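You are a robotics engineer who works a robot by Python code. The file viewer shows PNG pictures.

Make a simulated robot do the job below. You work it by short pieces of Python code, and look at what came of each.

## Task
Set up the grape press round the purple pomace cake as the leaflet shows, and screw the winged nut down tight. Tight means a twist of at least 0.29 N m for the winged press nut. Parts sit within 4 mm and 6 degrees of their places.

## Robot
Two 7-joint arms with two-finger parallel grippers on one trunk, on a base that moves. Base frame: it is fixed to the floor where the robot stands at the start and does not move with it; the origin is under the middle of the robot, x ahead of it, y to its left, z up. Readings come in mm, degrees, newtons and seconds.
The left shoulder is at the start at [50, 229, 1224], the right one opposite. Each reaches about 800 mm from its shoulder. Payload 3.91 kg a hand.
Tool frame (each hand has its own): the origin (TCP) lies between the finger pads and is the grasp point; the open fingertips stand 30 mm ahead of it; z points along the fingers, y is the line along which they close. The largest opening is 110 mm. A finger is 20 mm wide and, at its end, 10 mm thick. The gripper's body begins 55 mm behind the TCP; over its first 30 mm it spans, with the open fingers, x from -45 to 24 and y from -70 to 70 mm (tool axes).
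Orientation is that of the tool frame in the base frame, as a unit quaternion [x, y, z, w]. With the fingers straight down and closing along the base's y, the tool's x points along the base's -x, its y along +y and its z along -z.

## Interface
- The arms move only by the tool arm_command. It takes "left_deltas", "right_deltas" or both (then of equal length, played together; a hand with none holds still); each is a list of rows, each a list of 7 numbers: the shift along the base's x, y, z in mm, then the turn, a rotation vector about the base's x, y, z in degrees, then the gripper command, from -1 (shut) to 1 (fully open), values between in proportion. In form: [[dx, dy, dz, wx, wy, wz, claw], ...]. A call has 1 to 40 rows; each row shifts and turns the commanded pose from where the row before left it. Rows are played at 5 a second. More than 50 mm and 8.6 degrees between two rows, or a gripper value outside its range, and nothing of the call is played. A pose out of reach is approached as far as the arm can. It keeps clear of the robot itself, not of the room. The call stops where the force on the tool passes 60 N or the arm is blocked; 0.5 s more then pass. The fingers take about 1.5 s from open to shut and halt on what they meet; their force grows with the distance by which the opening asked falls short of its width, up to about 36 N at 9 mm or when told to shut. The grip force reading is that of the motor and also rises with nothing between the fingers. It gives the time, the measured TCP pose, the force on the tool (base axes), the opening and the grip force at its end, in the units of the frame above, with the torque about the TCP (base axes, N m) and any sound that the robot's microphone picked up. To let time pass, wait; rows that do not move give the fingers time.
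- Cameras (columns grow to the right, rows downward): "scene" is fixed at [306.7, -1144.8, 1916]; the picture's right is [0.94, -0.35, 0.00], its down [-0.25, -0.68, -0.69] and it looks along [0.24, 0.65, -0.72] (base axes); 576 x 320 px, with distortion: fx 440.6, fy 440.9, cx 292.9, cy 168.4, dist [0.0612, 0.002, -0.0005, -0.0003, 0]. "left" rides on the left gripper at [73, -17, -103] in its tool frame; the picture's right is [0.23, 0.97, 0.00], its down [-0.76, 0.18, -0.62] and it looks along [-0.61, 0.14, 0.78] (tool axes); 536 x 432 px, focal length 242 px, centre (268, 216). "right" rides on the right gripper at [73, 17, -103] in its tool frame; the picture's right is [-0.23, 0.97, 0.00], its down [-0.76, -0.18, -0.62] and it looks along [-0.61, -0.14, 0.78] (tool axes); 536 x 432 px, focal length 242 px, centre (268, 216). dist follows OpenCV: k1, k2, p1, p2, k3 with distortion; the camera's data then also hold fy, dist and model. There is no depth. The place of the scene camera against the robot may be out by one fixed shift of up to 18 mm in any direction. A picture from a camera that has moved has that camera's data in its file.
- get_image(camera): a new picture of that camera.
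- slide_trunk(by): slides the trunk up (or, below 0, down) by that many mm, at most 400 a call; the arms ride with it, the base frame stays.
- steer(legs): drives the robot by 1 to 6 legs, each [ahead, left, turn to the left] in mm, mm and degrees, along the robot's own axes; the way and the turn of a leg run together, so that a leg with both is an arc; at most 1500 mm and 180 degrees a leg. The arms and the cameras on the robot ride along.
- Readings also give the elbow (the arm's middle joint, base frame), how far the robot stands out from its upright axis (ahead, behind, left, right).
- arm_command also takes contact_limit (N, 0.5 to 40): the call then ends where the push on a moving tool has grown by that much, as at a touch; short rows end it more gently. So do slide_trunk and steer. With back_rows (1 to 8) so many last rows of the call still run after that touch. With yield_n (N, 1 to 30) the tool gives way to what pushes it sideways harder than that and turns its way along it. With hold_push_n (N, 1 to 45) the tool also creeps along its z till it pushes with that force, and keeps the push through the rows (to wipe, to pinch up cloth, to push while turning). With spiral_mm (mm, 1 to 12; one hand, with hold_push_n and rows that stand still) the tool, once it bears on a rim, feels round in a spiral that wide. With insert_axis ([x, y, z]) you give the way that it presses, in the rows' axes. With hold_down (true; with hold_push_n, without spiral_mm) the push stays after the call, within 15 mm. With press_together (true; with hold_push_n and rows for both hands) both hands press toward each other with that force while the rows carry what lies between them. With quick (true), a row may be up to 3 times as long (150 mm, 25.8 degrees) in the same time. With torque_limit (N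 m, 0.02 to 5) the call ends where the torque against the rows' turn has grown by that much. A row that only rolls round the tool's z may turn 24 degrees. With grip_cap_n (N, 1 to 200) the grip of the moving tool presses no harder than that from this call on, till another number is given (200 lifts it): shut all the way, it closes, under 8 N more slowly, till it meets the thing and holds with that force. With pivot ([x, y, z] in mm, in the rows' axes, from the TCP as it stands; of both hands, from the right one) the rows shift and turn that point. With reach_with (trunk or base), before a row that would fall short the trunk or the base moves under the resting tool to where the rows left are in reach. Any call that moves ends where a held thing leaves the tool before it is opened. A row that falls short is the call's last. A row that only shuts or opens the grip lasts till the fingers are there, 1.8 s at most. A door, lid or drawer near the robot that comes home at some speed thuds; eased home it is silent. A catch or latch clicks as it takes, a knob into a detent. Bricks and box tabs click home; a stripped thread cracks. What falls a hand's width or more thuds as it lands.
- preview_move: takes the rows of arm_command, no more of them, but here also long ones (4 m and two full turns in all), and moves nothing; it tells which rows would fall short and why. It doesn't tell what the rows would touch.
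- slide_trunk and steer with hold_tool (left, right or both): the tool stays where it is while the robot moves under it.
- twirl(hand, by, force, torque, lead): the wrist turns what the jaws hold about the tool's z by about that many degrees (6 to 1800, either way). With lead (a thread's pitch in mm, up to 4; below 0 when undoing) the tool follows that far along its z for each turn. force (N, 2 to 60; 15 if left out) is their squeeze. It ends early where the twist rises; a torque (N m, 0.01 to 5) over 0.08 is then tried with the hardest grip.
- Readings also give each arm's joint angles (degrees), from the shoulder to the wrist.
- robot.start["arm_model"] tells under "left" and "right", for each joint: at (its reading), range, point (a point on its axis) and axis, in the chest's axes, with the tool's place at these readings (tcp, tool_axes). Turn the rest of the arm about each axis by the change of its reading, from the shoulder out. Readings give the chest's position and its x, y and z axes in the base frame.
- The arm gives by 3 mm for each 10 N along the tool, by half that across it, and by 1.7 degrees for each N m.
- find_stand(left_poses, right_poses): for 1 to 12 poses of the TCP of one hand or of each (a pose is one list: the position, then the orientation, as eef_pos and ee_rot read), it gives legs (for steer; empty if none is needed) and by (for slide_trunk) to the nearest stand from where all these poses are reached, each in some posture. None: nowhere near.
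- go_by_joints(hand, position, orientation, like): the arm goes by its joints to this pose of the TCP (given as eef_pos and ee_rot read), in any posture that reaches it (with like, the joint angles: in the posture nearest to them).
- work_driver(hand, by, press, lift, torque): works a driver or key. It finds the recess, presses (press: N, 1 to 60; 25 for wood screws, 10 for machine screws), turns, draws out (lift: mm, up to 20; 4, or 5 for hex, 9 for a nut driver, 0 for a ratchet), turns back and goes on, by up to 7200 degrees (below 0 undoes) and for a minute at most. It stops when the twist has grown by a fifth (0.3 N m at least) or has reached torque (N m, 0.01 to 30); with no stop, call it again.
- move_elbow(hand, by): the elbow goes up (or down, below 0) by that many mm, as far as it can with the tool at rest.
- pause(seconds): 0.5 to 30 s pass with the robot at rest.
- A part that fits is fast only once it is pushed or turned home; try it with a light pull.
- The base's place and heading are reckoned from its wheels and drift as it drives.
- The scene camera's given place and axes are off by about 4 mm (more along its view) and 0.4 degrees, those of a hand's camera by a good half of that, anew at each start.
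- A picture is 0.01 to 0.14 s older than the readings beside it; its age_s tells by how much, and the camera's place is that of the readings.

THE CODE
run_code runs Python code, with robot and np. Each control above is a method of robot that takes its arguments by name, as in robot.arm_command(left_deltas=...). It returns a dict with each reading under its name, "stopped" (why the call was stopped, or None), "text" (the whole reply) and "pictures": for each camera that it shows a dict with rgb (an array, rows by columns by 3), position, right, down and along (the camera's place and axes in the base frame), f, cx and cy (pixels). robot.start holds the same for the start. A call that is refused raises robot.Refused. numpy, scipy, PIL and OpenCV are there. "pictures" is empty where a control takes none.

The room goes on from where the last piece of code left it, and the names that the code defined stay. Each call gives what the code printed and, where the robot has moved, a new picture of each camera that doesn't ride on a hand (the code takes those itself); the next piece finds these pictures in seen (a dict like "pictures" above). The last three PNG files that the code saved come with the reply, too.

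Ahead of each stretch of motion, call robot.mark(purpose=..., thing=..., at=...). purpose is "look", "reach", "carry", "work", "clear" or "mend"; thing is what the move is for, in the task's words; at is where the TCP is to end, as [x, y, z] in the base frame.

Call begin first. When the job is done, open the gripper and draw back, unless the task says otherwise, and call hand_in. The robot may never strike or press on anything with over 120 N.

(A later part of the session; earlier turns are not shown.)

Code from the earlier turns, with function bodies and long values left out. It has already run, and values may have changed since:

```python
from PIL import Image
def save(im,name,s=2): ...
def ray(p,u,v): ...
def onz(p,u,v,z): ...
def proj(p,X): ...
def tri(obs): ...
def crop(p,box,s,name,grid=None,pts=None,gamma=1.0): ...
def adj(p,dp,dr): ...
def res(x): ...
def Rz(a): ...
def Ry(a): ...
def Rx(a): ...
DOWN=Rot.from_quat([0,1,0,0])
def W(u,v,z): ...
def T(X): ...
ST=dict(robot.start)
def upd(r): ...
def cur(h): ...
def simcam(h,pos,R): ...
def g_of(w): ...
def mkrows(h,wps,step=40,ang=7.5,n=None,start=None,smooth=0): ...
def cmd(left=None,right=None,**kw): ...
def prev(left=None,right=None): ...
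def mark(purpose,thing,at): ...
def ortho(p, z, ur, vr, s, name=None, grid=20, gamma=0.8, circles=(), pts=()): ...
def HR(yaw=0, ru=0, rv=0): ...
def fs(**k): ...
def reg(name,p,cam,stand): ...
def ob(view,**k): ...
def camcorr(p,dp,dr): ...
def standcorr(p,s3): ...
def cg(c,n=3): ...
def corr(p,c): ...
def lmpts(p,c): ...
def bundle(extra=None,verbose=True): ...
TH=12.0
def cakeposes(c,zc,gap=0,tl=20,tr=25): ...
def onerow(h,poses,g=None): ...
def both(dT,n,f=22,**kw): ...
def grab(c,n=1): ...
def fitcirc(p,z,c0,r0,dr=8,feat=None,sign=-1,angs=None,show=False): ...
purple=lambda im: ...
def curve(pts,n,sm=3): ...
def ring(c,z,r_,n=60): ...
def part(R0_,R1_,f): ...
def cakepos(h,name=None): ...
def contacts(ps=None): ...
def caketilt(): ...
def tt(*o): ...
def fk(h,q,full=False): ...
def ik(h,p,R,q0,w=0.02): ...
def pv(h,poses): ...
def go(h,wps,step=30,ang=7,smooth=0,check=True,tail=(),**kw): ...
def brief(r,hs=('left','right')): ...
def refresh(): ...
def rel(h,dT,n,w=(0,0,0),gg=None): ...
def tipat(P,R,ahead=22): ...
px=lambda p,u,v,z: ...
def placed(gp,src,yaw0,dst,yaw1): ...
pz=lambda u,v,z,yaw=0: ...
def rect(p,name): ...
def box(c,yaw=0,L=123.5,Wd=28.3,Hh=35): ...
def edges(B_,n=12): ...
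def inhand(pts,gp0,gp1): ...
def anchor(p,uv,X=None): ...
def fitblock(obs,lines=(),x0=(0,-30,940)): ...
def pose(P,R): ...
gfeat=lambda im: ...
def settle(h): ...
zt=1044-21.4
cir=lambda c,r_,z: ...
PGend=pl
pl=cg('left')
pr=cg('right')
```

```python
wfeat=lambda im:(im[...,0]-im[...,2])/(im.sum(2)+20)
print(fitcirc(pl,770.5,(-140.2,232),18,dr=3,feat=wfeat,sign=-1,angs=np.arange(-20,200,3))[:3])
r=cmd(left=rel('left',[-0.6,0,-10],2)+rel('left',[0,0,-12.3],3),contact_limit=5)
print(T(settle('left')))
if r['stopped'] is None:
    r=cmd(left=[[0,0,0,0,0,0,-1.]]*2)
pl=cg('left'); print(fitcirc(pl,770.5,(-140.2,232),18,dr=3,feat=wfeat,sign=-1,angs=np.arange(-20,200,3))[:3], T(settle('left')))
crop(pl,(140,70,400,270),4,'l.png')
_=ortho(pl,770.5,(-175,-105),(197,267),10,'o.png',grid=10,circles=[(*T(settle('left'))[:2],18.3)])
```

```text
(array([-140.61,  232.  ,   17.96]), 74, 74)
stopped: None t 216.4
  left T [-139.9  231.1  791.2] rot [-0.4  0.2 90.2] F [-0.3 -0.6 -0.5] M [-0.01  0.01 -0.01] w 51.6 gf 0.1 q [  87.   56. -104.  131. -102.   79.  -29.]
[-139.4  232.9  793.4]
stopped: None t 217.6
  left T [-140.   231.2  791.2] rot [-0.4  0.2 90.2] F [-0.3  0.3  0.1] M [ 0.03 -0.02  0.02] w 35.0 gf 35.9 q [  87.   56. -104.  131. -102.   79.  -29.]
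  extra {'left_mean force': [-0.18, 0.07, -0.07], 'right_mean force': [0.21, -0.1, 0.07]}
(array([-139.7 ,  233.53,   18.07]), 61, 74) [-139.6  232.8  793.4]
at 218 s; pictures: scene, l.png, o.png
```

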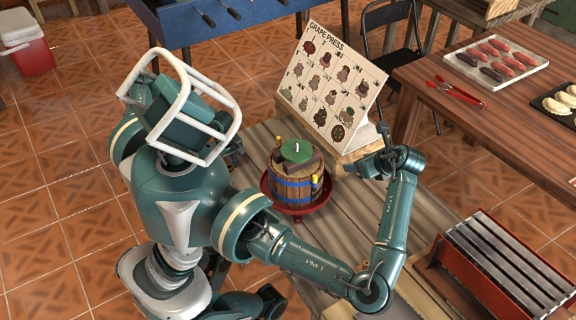

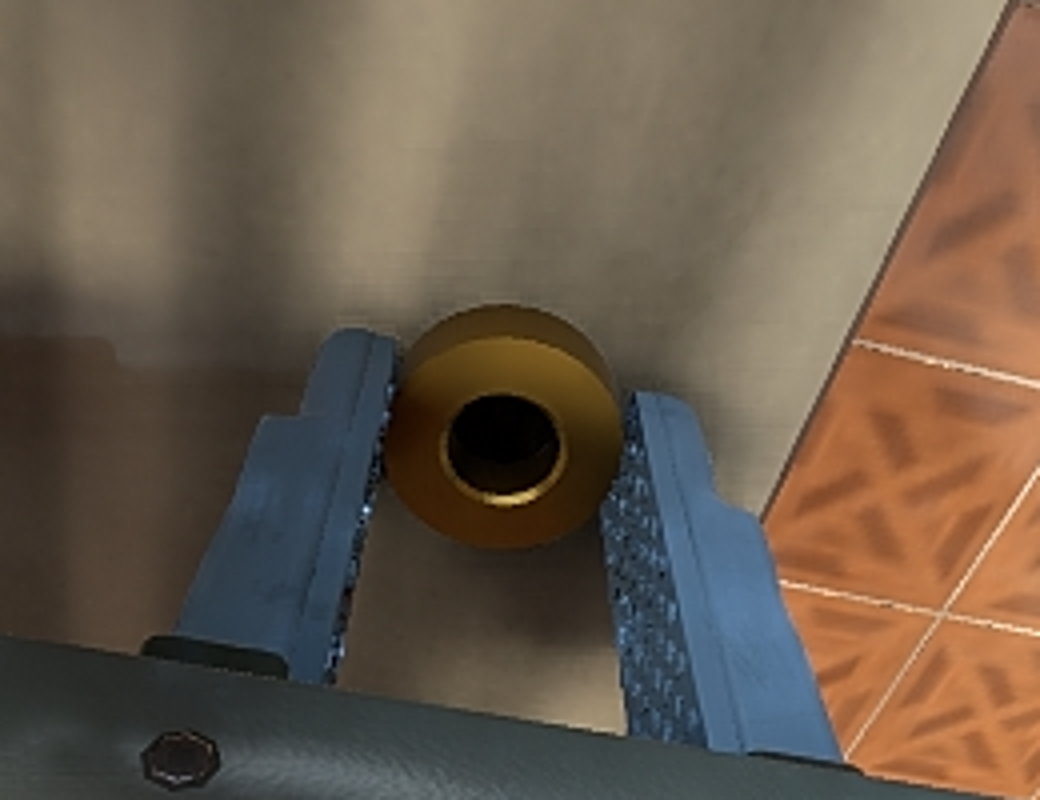

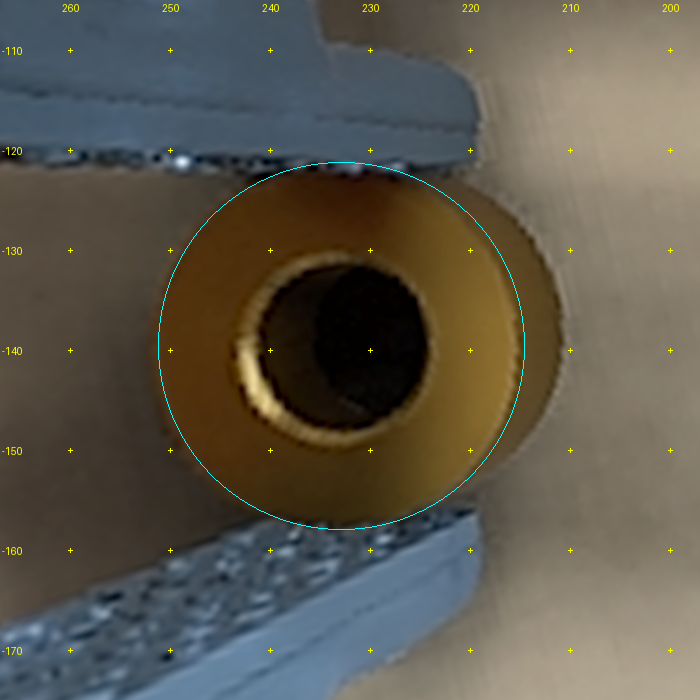

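```python
RW=cur('left')[1]; PW0=pl
mark('carry','washer',W(-0.2,-1,1004.5))
r=go('left',[(W(-139.5,231,825),RW,-1,2),(W(-115,205,940),RW,-1),(W(-52,95,1056),RW,-1),(W(-5,9,1057),RW,-1),(W(-0.2,-1,1044),RW,-1,2)],step=28,smooth=2,tail=[-1])
pl=cg('left'); pr=cg('right'); print(T(settle('left')))
crop(pl,(140,70,400,270),4,'l.png'); crop(pr,(130,0,310,130),6,'r.png',gamma=.7)
zc=T(settle('left'))[2]
print('plate',fitcirc(pl,971.7,(0,0),49.8,dr=5,feat=gfeat,sign=-1)[:3])
print('washer',fitcirc(pl,zc-22.5,(0,0),18,dr=4,feat=lambda im:(im[...,0]-im[...,1])/(im.sum(2)+20),sign=-1,angs=np.arange(-20,200,3))[:3])
```

```text
stopped: None t 221.7
  left T [  -1.2    1.3 1044.8] rot [-0.1  0.1 90.2] F [-0.  -0.1 -0.9] M [-0.02 -0.02  0.  ] w 35.0 gf 35.9 q [113.   3. -85.  82. -67.  98. -24.]
  elbow [-139.  264. 1188.] chest z 1058.3
[  -0.2   -0.4 1044.7]
plate (array([ 0.28, -2.24, 49.89]), 65, 120)
washer (array([-0.73,  0.6 , 17.61]), 62, 74)
at 222 s; pictures: scene, l.png, r.png
```

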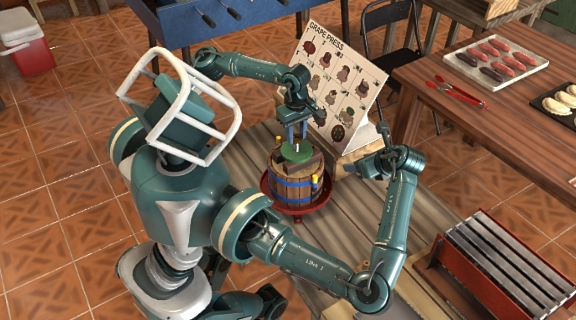

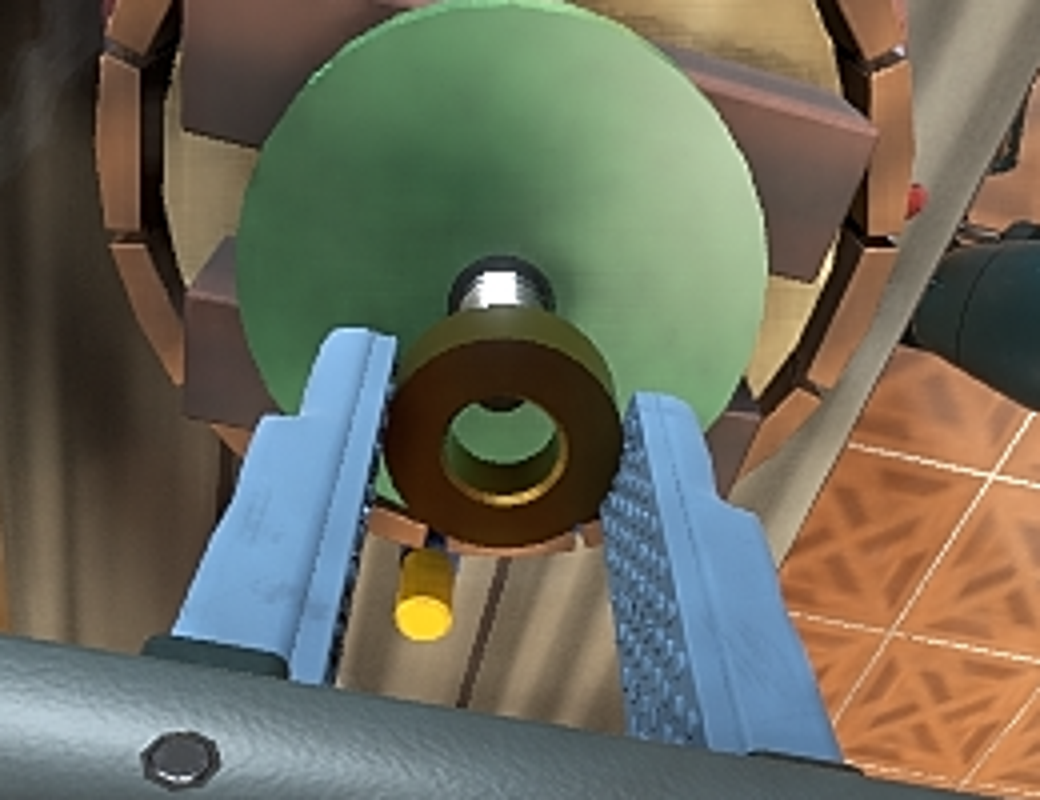

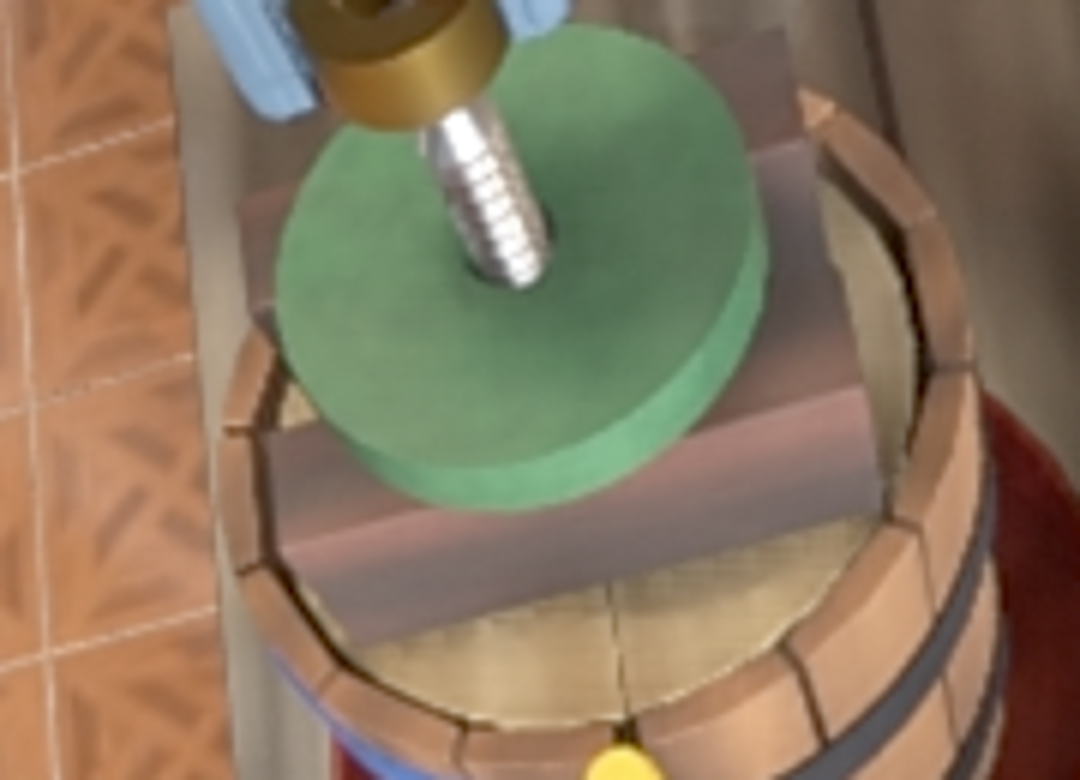

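```python
r=cmd(left=rel('left',[0.7,-1.8,-6],1)+rel('left',[0,0,-28],6)+rel('left',[0,0,-10],5),contact_limit=5)
pl=cg('left'); pr=cg('right'); print(T(settle('left')))
crop(pl,(140,70,400,270),4,'l.png'); crop(pr,(130,0,310,130),6,'r.png',gamma=.7)
```

```text
stopped: stopped in row 5 (left hand): the force on the tool changed by as much as was asked; the commanded pose now lies on the row's line, as far along as the tool got t 223.2
  left T [   0.3   -0.5 1031.4] rot [-0.1  0.1 90.2] F [-0.2 -0.4 -0.8] M [0.03 0.03 0.04] w 35.0 gf 35.9 q [112.   3. -86.  83. -68.  97. -24.]
  extra {'stopped in row 5 (left hand)': "the force on the tool changed by as much as was asked; the commanded pose now lies on the row's line, as far along as the tool got"}
[   0.4   -0.1 1031.1]
at 223 s; pictures: scene, l.png, r.png
```

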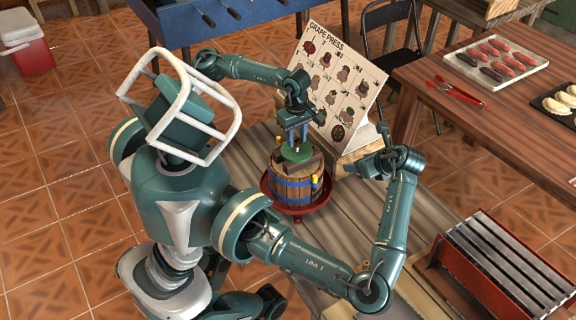

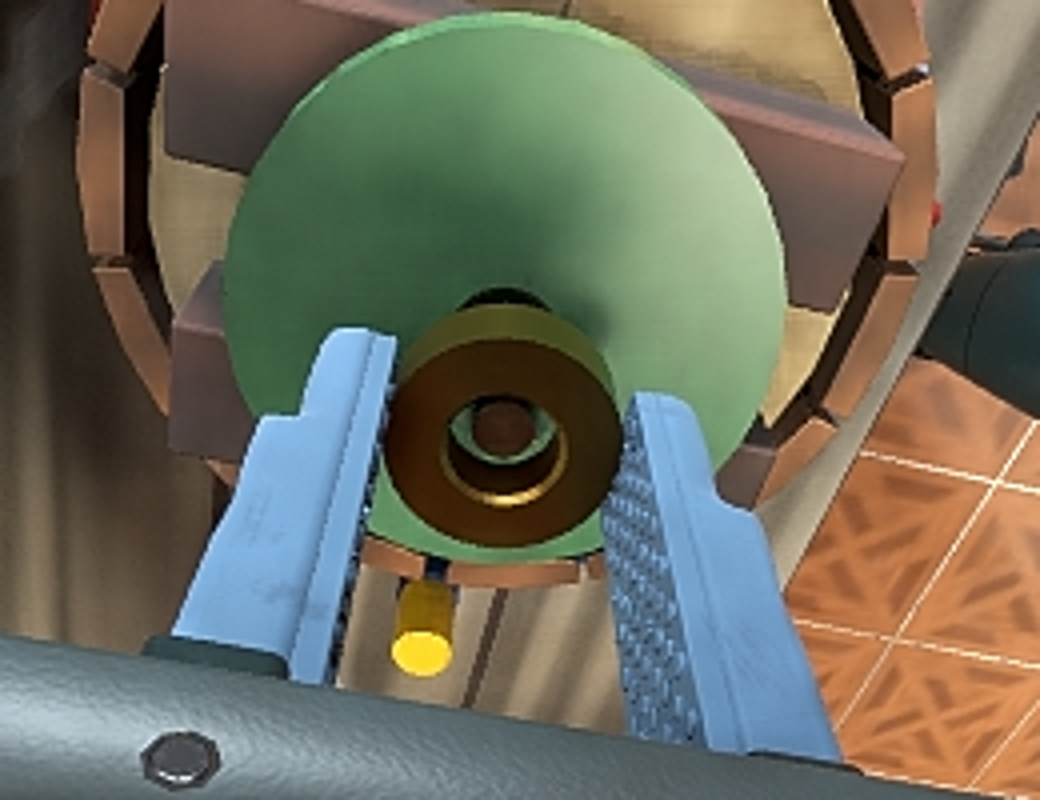

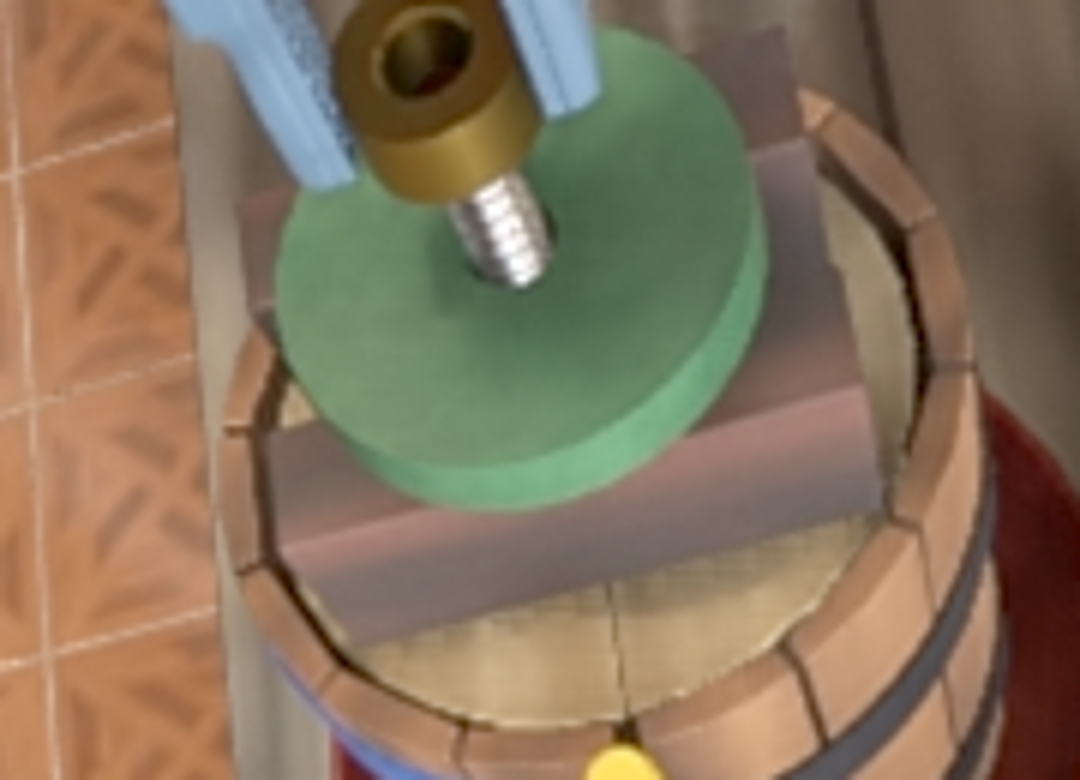

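```python
print(r['text'])
zc=T(settle('left'))[2]
cw=fitcirc(pl,zc-22.5,(0,0),18,dr=4,feat=lambda im:(im[...,0]-im[...,1])/(im.sum(2)+20),sign=-1,angs=np.arange(20,160,3))[:3]; print('washer',cw)
_=ortho(pl,1002.2,(-25,25),(-25,25),16,'o.png',grid=5,gamma=.5,circles=[(0,0,4.5)])
_=ortho(pl,zc-22.,(-25,25),(-25,25),16,'o2.png',grid=5,gamma=.5,circles=[(0,0,18),(0,0,9.5)])
_=ortho(PGend,1002.2,(-25,25),(-25,25),16,'o3.png',grid=5,gamma=.7,circles=[(0,0,4.5)])
print('plate',fitcirc(pl,971.7,(0,0),49.8,dr=5,feat=gfeat,sign=-1)[:3])
print('plate then',fitcirc(PGend,971.7,(0,0),49.8,dr=5,feat=gfeat,sign=-1)[:3])
```

```text
clock: 223.2
left_eef_pos: [651.4, -229.4, 1031.4]
left_ee_rot: [0.778, -0.628, 0.001, 0.001]
left_contact_force: [-0.1, -0.4, -0.8]
left_wrist_torque: [0.02, 0.03, 0.04]
left_grip_width: 35.0
left_grip_force: 35.9
left_joint angles: [112.1, 2.8, -86.2, 83.0, -68.5, 97.0, -23.5]
left_elbow: [463.4, 5.2, 1175.4]
right_eef_pos: [749.4, -449.5, 1088.7]
right_ee_rot: [0.575, 0.708, 0.259, -0.318]
right_contact_force: [0.7, 0.0, 0.1]
right_wrist_torque: [-0.01, -0.01, 0.0]
right_grip_width: 60.6
right_grip_force: 0.0
right_joint angles: [106.2, 85.6, -77.1, 107.3, -44.3, 82.6, -42.9]
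right_elbow: [603.6, -784.2, 1071.8]
left joints allow a turn about the tool's z of: [150.0, -230.0]
trunk travel left (down, up): [-278.0, 225.0]
robot x, y, heading: [268.6, -355.6, 28.1]
stands out: [456.0, 295.0, 295.0, 595.0]
chest position: [268.8, -354.5, 1058.3]
chest axes: [[0.8834, 0.4687, -0.0001], [-0.4687, 0.8834, 0.0], [0.0001, 0.0001, 1.0]]
stops so far: 1
stopped in row 5 (left hand): the force on the tool changed by as much as was asked; the commanded pose now lies on the row's line, as far along as the tool got
washer (array([ 0.19,  0.87, 17.36]), 47, 47)
plate (array([ 0.28, -0.04, 50.02]), 75, 120)
plate then (array([ 0.15,  0.02, 50.3 ]), 90, 120)
at 223 s; pictures: o.png, o2.png, o3.png
```

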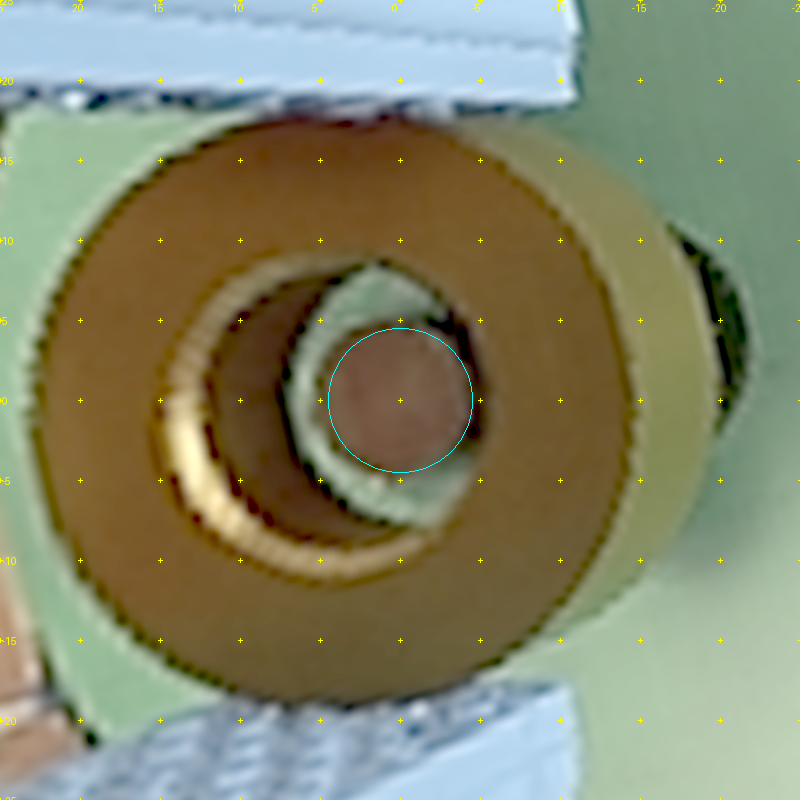

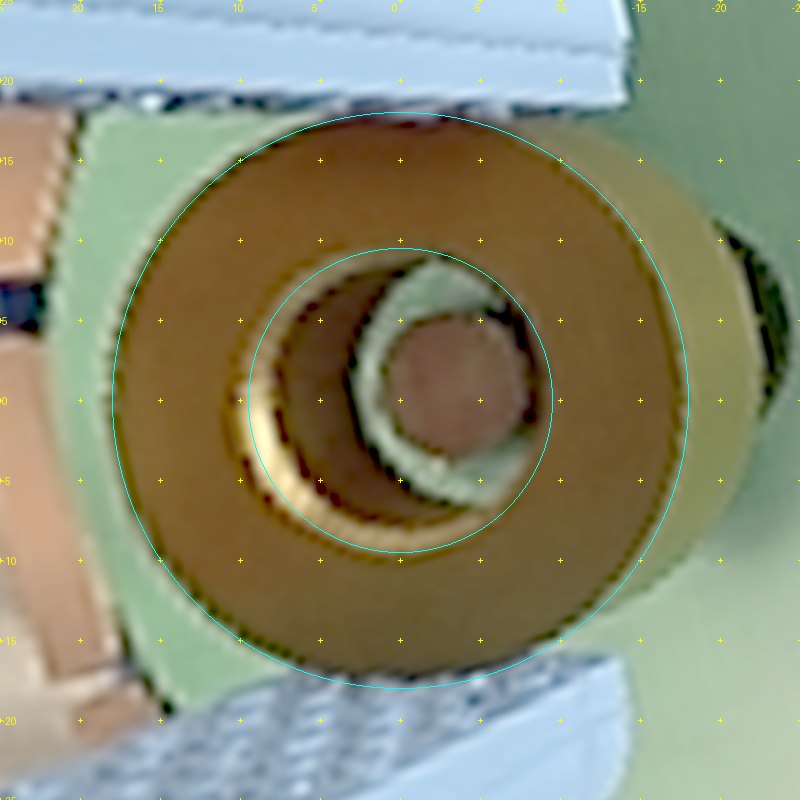

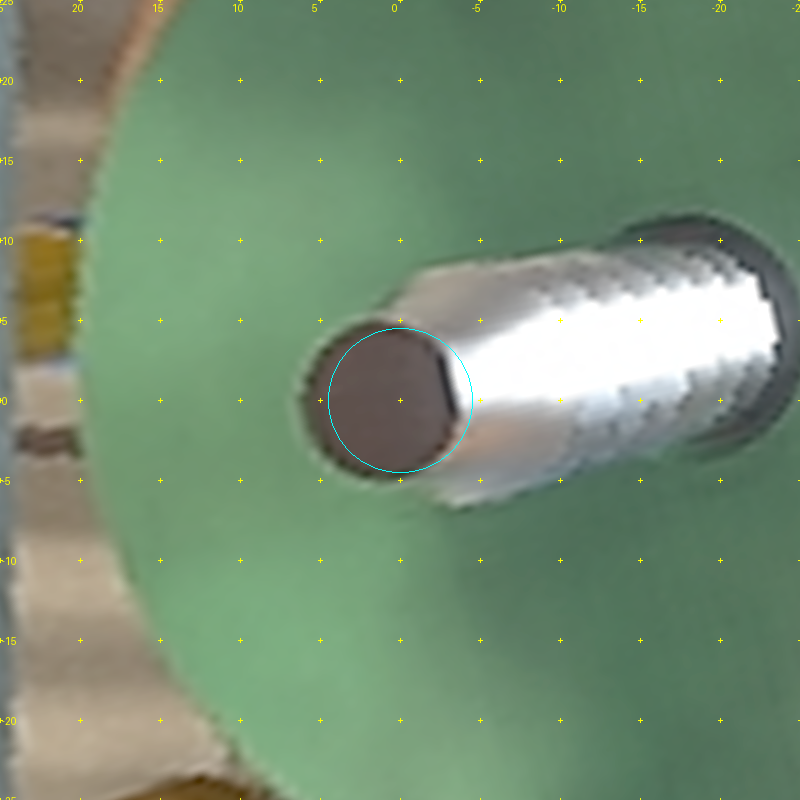

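```python
r=cmd(left=rel('left',[0,-0.5,-3],1)+rel('left',[0,0,-20],7)+rel('left',[0,0,-6],4),contact_limit=10,yield_n=2)
pl=cg('left'); pr=cg('right'); print(T(settle('left')))
crop(pl,(140,70,400,270),4,'l.png'); crop(pr,(130,0,310,130),6,'r.png',gamma=.7)
```

```text
stopped: None t 225.8
  left T [   0.6    0.1 1004.8] rot [-0.6  0.3 90.2] F [0.1 0.5 5.5] M [-0.03 -0.05 -0.01] w 34.9 gf 35.9 q [110.   4. -88.  86. -70.  94. -22.]
[   1.5   -0.6 1004. ]
at 226 s; pictures: scene, l.png, r.png
```

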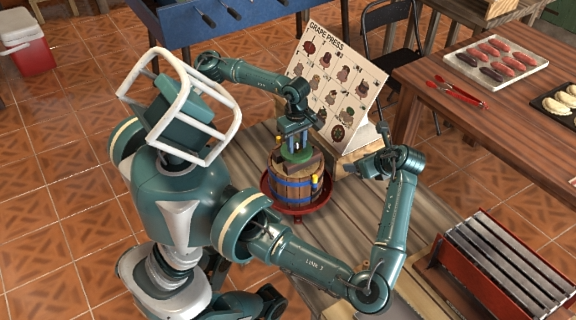

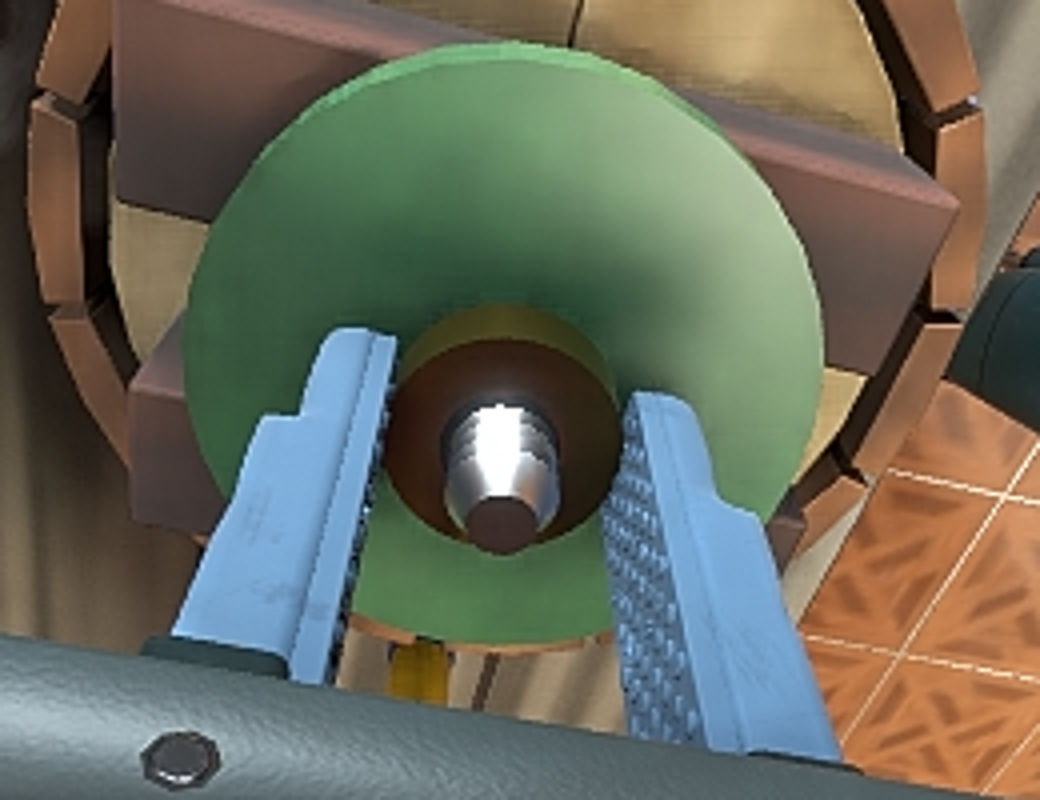

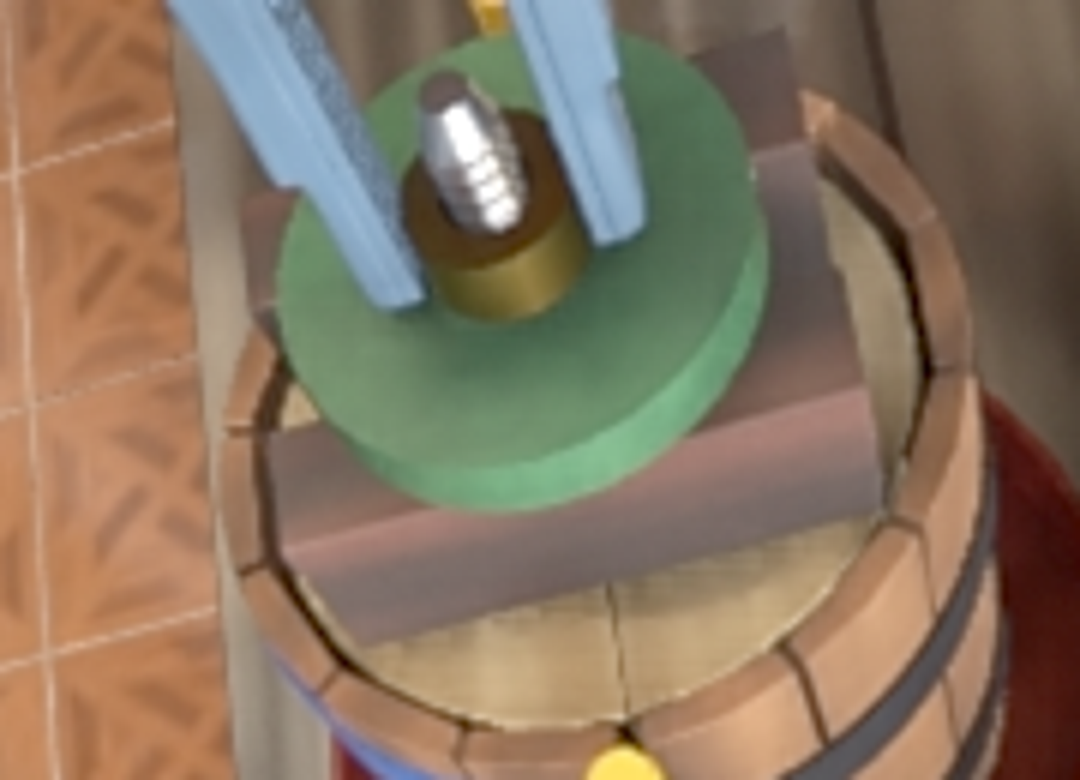

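```python
R4=Rz(TH+10)*Rx(-58)*Rz(90)*DOWN
mark('clear','washer',W(-44,213,1055))
r=cmd(left=[[0,0,0,0,0,0,g_of(50)]])
r=go('left',[(W(0.5,2,1025),None,g_of(54),2),(W(-4,60,1045),part(cur('left')[1],R4,0.2),g_of(60)),(W(-44,213,1055),R4,g_of(60))],smooth=1)
pl=cg('left'); PLw=pl
Image.fromarray(pl['rgb']).resize((1072,864)).save('l.png')
mark('reach','winged nut',W(-142.5,-271,793))
r=upd(robot.slide_trunk(by=200,hold_tool='both')); brief(r); print(r['chest position'],T(r['right_elbow']),T(r['left_elbow']))
pl=cg('left'); q=proj(pl,W(-142.5,-271,780))[0].astype(int); crop(pl,(q[0]-40,max(0,q[1]-40),q[0]+40,q[1]+40),10,'n.png',gamma=.7)
```

```text
stopped: None t 226.8
  left T [   0.5    0.1 1004.7] rot [-0.6  0.3 90.2] F [ 0.6 -0.7 -0.4] M [-0.02  0.02 -0.01] w 50.1 gf 0.0 q [110.   4. -88.  86. -70.  94. -22.]
  extra {'left_mean force': [0.08, -0.05, -0.13], 'right_mean force': [-0.02, 0.33, -0.14]}
stopped: None t 229.6
  left T [ -45.2  212.4 1053.9] rot [-49.9  41.7  90.7] F [-0.   0.3 -0.8] M [ 0.01  0.01 -0.01] w 59.2 gf 0.1 q [ 83.  61. -63. 106. -44.  72. -50.]
  elbow [-328.  488. 1049.] chest z 1057.7
stopped: None t 233.0
  left T [ -45.   211.8 1051.8] rot [-49.9  41.9  90.6] F [-0.9 -0.6  0.1] M [ 0.    0.   -0.05] w 59.2 gf 0.1 q [ 61.  62. -73. 106. -51.  57. -73.]
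  right T [  51.3 -235.4 1088.2] rot [ 37.8  37.9 -84.4] F [ 1.1  0.8 -0.9] M [0.   0.01 0.  ] w 60.6 gf 0.0 q [ 86.  92. -95. 114. -49.  57. -68.]
[269.1, -355.4, 1255.2] [-197.7 -549.7 1254.8] [-347.7  483.7 1184.5]
at 233 s; pictures: scene, l.png, n.png
```

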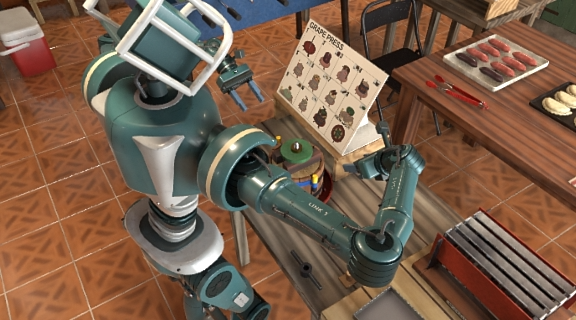

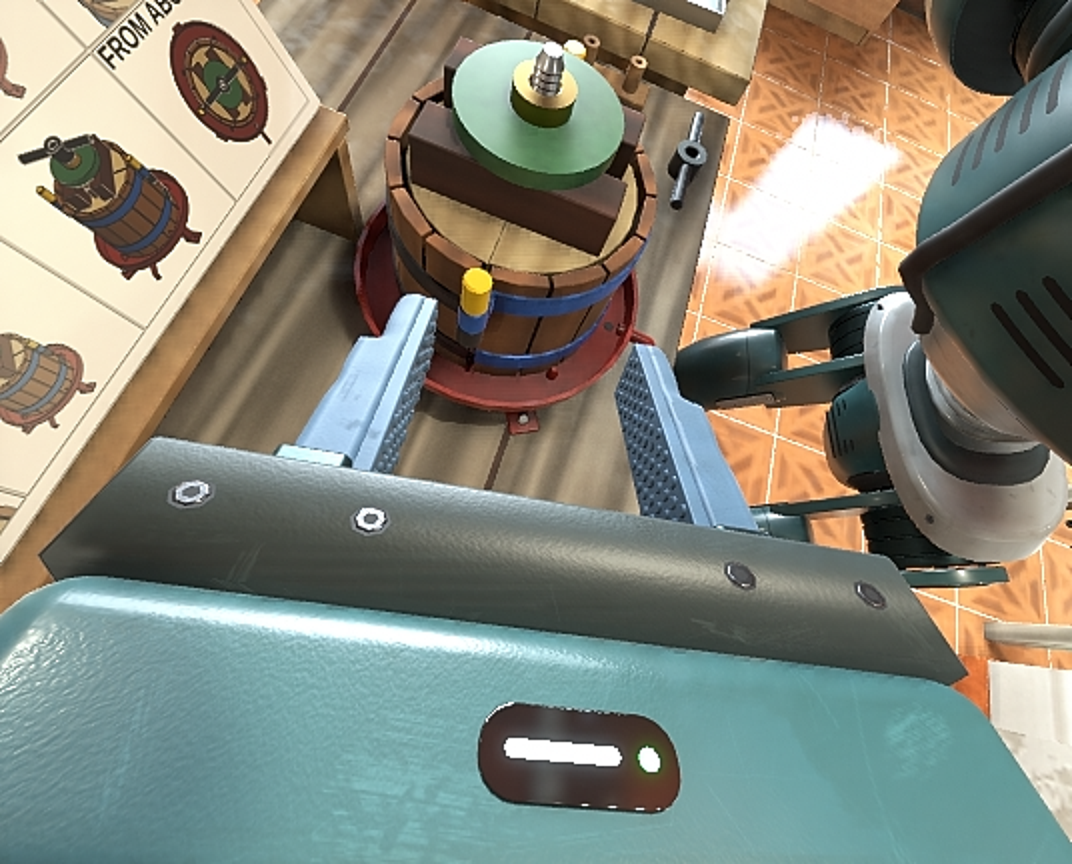

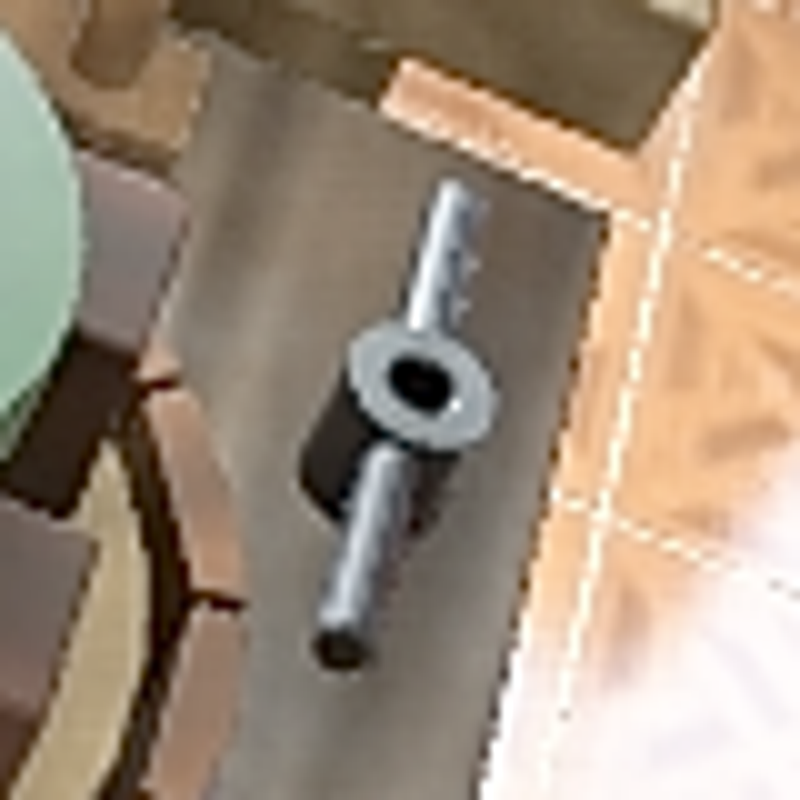

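```python
NP=np.array([-142.5,-271])
q=np.array(ST['right_joint angles'])
Rr=cur('right')[1]
wps=[(W(-50,-262,990),part(Rr,HR(-90),0.6),g_of(55)),(W(-135,-270,880),HR(-90),g_of(52)),(W(*NP,835),HR(-90),g_of(52),3)]
for w in wps+[(W(*NP,793),HR(-90)),(W(-100,-230,920),HR(-60)),(W(-40,-120,1050),HR(0)),(W(0,0,1050),HR(60))]:
    q,e=ik('right',w[0],w[1],q); print(q.round(),round(e,1),T(fk('right',q,True)[2][3]).round())
rows=mkrows('right',wps,step=30,smooth=1); _=prev(None,rows+rel('right',[0,0,-42],2))
ps=cg('scene'); crop(ps,(270,230,400,320),8,'s.png',pts=proj(ps,np.array([W(*NP,787)])))
```

```text
[  79.   97. -101.  136.  -93.   58.  -38.] 0.0 [-224. -554. 1256.]
[  60.   82. -113.  141. -138.   63.   -2.] 0.0 [-159. -530. 1218.]
[  54.   77. -116.  134. -145.   58.    3.] 0.0 [-142. -518. 1196.]
[  50.   71. -117.  127. -149.   54.    6.] 0.0 [-128. -504. 1173.]
[  69.   75. -108.  141. -125.   72.  -31.] 0.0 [-124. -511. 1215.]
[ 89.  53. -92. 133. -93.  88. -84.] 0.0 [ -29. -420. 1251.]
[  89.   29.  -92.  110.  -91.   88. -143.] 0.0 [  18. -300. 1251.]
every row is in reach
at 233 s; pictures: scene, s.png
```

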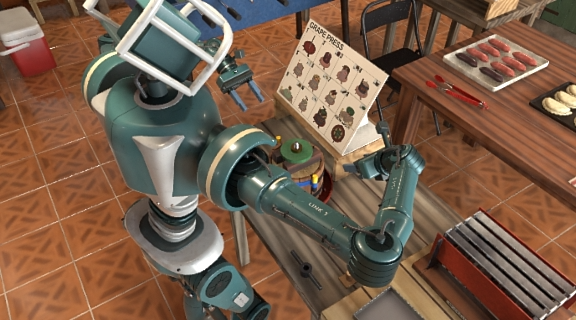

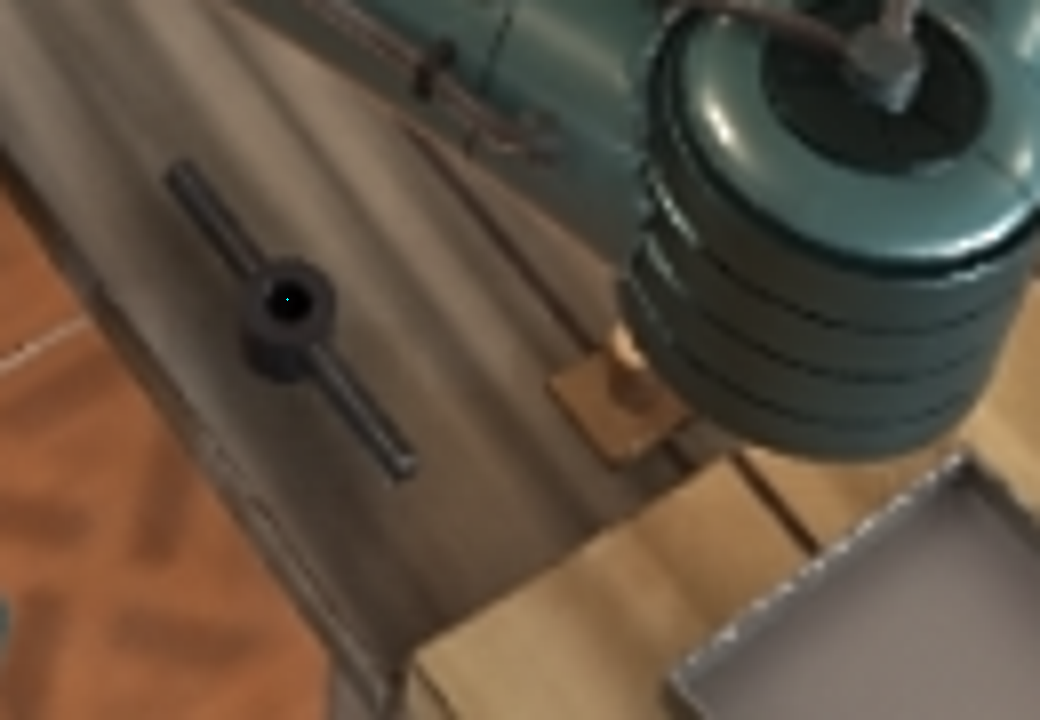

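```python
r=cmd(right=rows)
pr=cg('right'); print(T(settle('right')))
Image.fromarray(pr['rgb']).resize((1072,864)).save('r.png')
_=ortho(pr,787,(-190,-95),(-360,-180),6,'o.png',grid=10,gamma=.6,circles=[(*NP,16.5)])
```

```text
stopped: None t 236.1
  right T [-142.8 -271.5  835.7] rot [  0.    0.  -90.1] F [-0.2 -0.9  0.4] M [-0.04 -0.02 -0.01] w 51.5 gf 0.1 q [  57.   76. -120.  134. -146.   57.    4.]
[-142.6 -272.9  835.2]
at 236 s; pictures: scene, r.png, o.png
```

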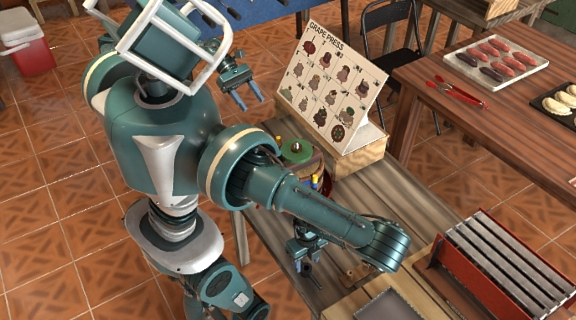

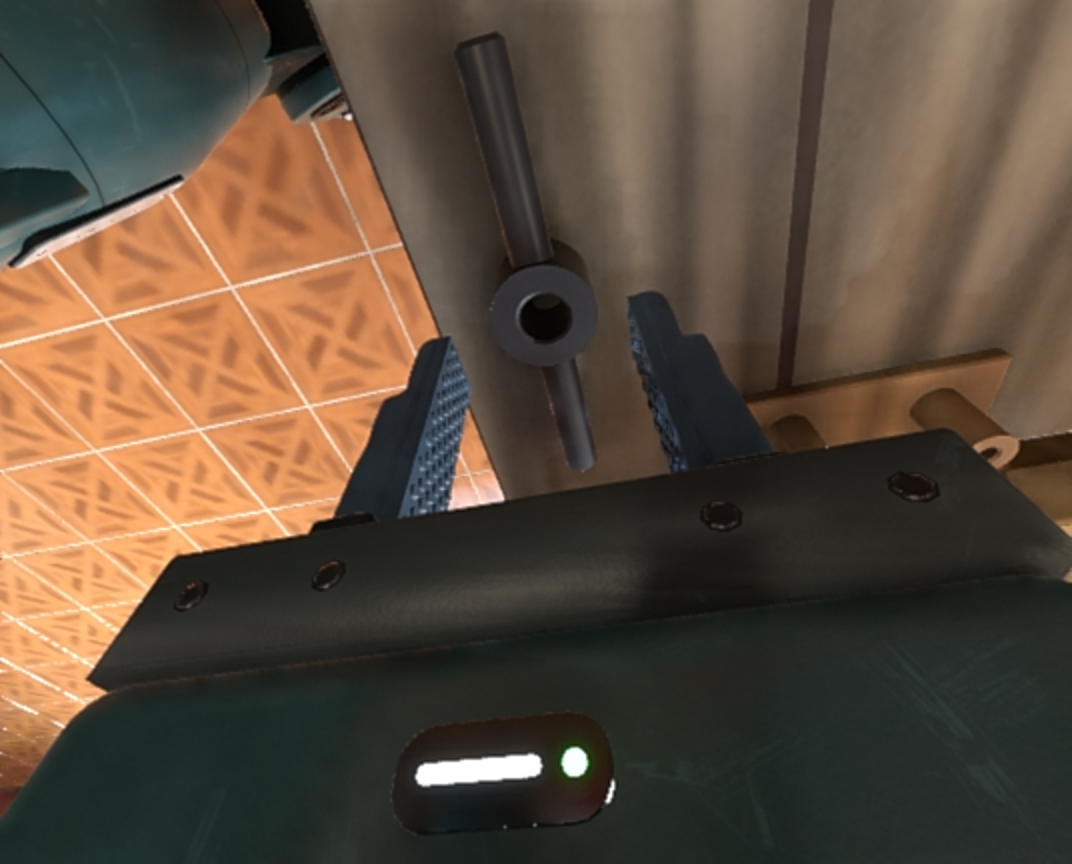

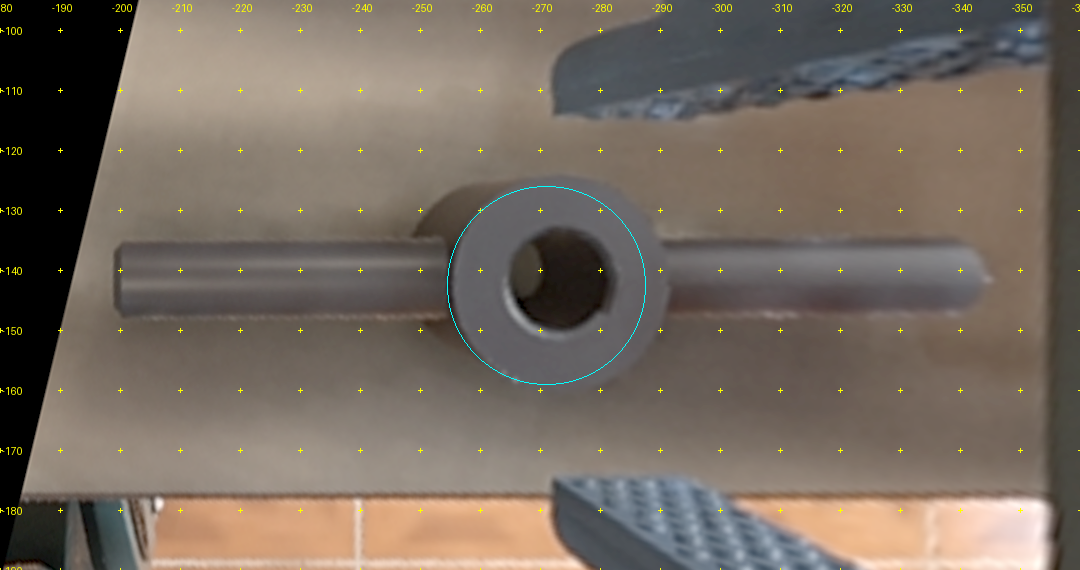

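```python
PN0=pr; PN0t=T(settle('right'))
mark('reach','winged nut',W(-142.3,-272.5,799))
r=cmd(right=rel('right',[0.3,-0.2,-36],6),contact_limit=5)
pr=cg('right',5); PN1=pr; PN1t=T(settle('right')); print(PN1t)
nfeat=lambda im:(im[...,2]-im[...,0])/(im.sum(2)+20)
for z in (785,787,789):
    a=fitcirc(PN0,z,(-142.2,-273),18,dr=4,feat=nfeat,sign=-1)[:3]; b=fitcirc(PN1,z,(-142.2,-273),18,dr=4,feat=nfeat,sign=-1)[:3]
    print(z,a,b,(a[0][:2]-PN0t[:2]).round(1),(b[0][:2]-PN1t[:2]).round(1))
crop(pr,(170,60,370,260),5,'r.png',gamma=.6)
_=ortho(pr,787,(-175,-110),(-310,-235),12,'o.png',grid=5,gamma=.5,circles=[(*PN1t[:2],18),(*PN1t[:2],9.3)])
_=ortho(pr,759,(-175,-110),(-310,-235),12,'o2.png',grid=5,gamma=.5,circles=[(*PN1t[:2],18)])
```

```text
stopped: None t 237.9
  right T [-142.3 -271.8  799.2] rot [  0.   0. -90.] F [0.6 0.8 0.4] M [-0.03 -0.   -0.02] w 51.5 gf 0.0 q [  53.   72. -120.  128. -150.   54.    7.]
[-143.5 -273.5  800.3]
785 (array([-142.35, -274.14,   18.34]), 114, 120) (array([-142.58, -274.19,   18.37]), 102, 120) [ 0.2 -1.2] [ 0.9 -0.7]
787 (array([-142.17, -273.23,   18.09]), 114, 120) (array([-142.32, -273.03,   18.02]), 100, 120) [ 0.4 -0.3] [1.2 0.5]
789 (array([-141.99, -272.31,   17.86]), 113, 120) (array([-142.1 , -271.82,   17.72]), 101, 120) [0.6 0.6] [1.4 1.7]
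at 238 s; pictures: scene, r.png, o.png, o2.png
```

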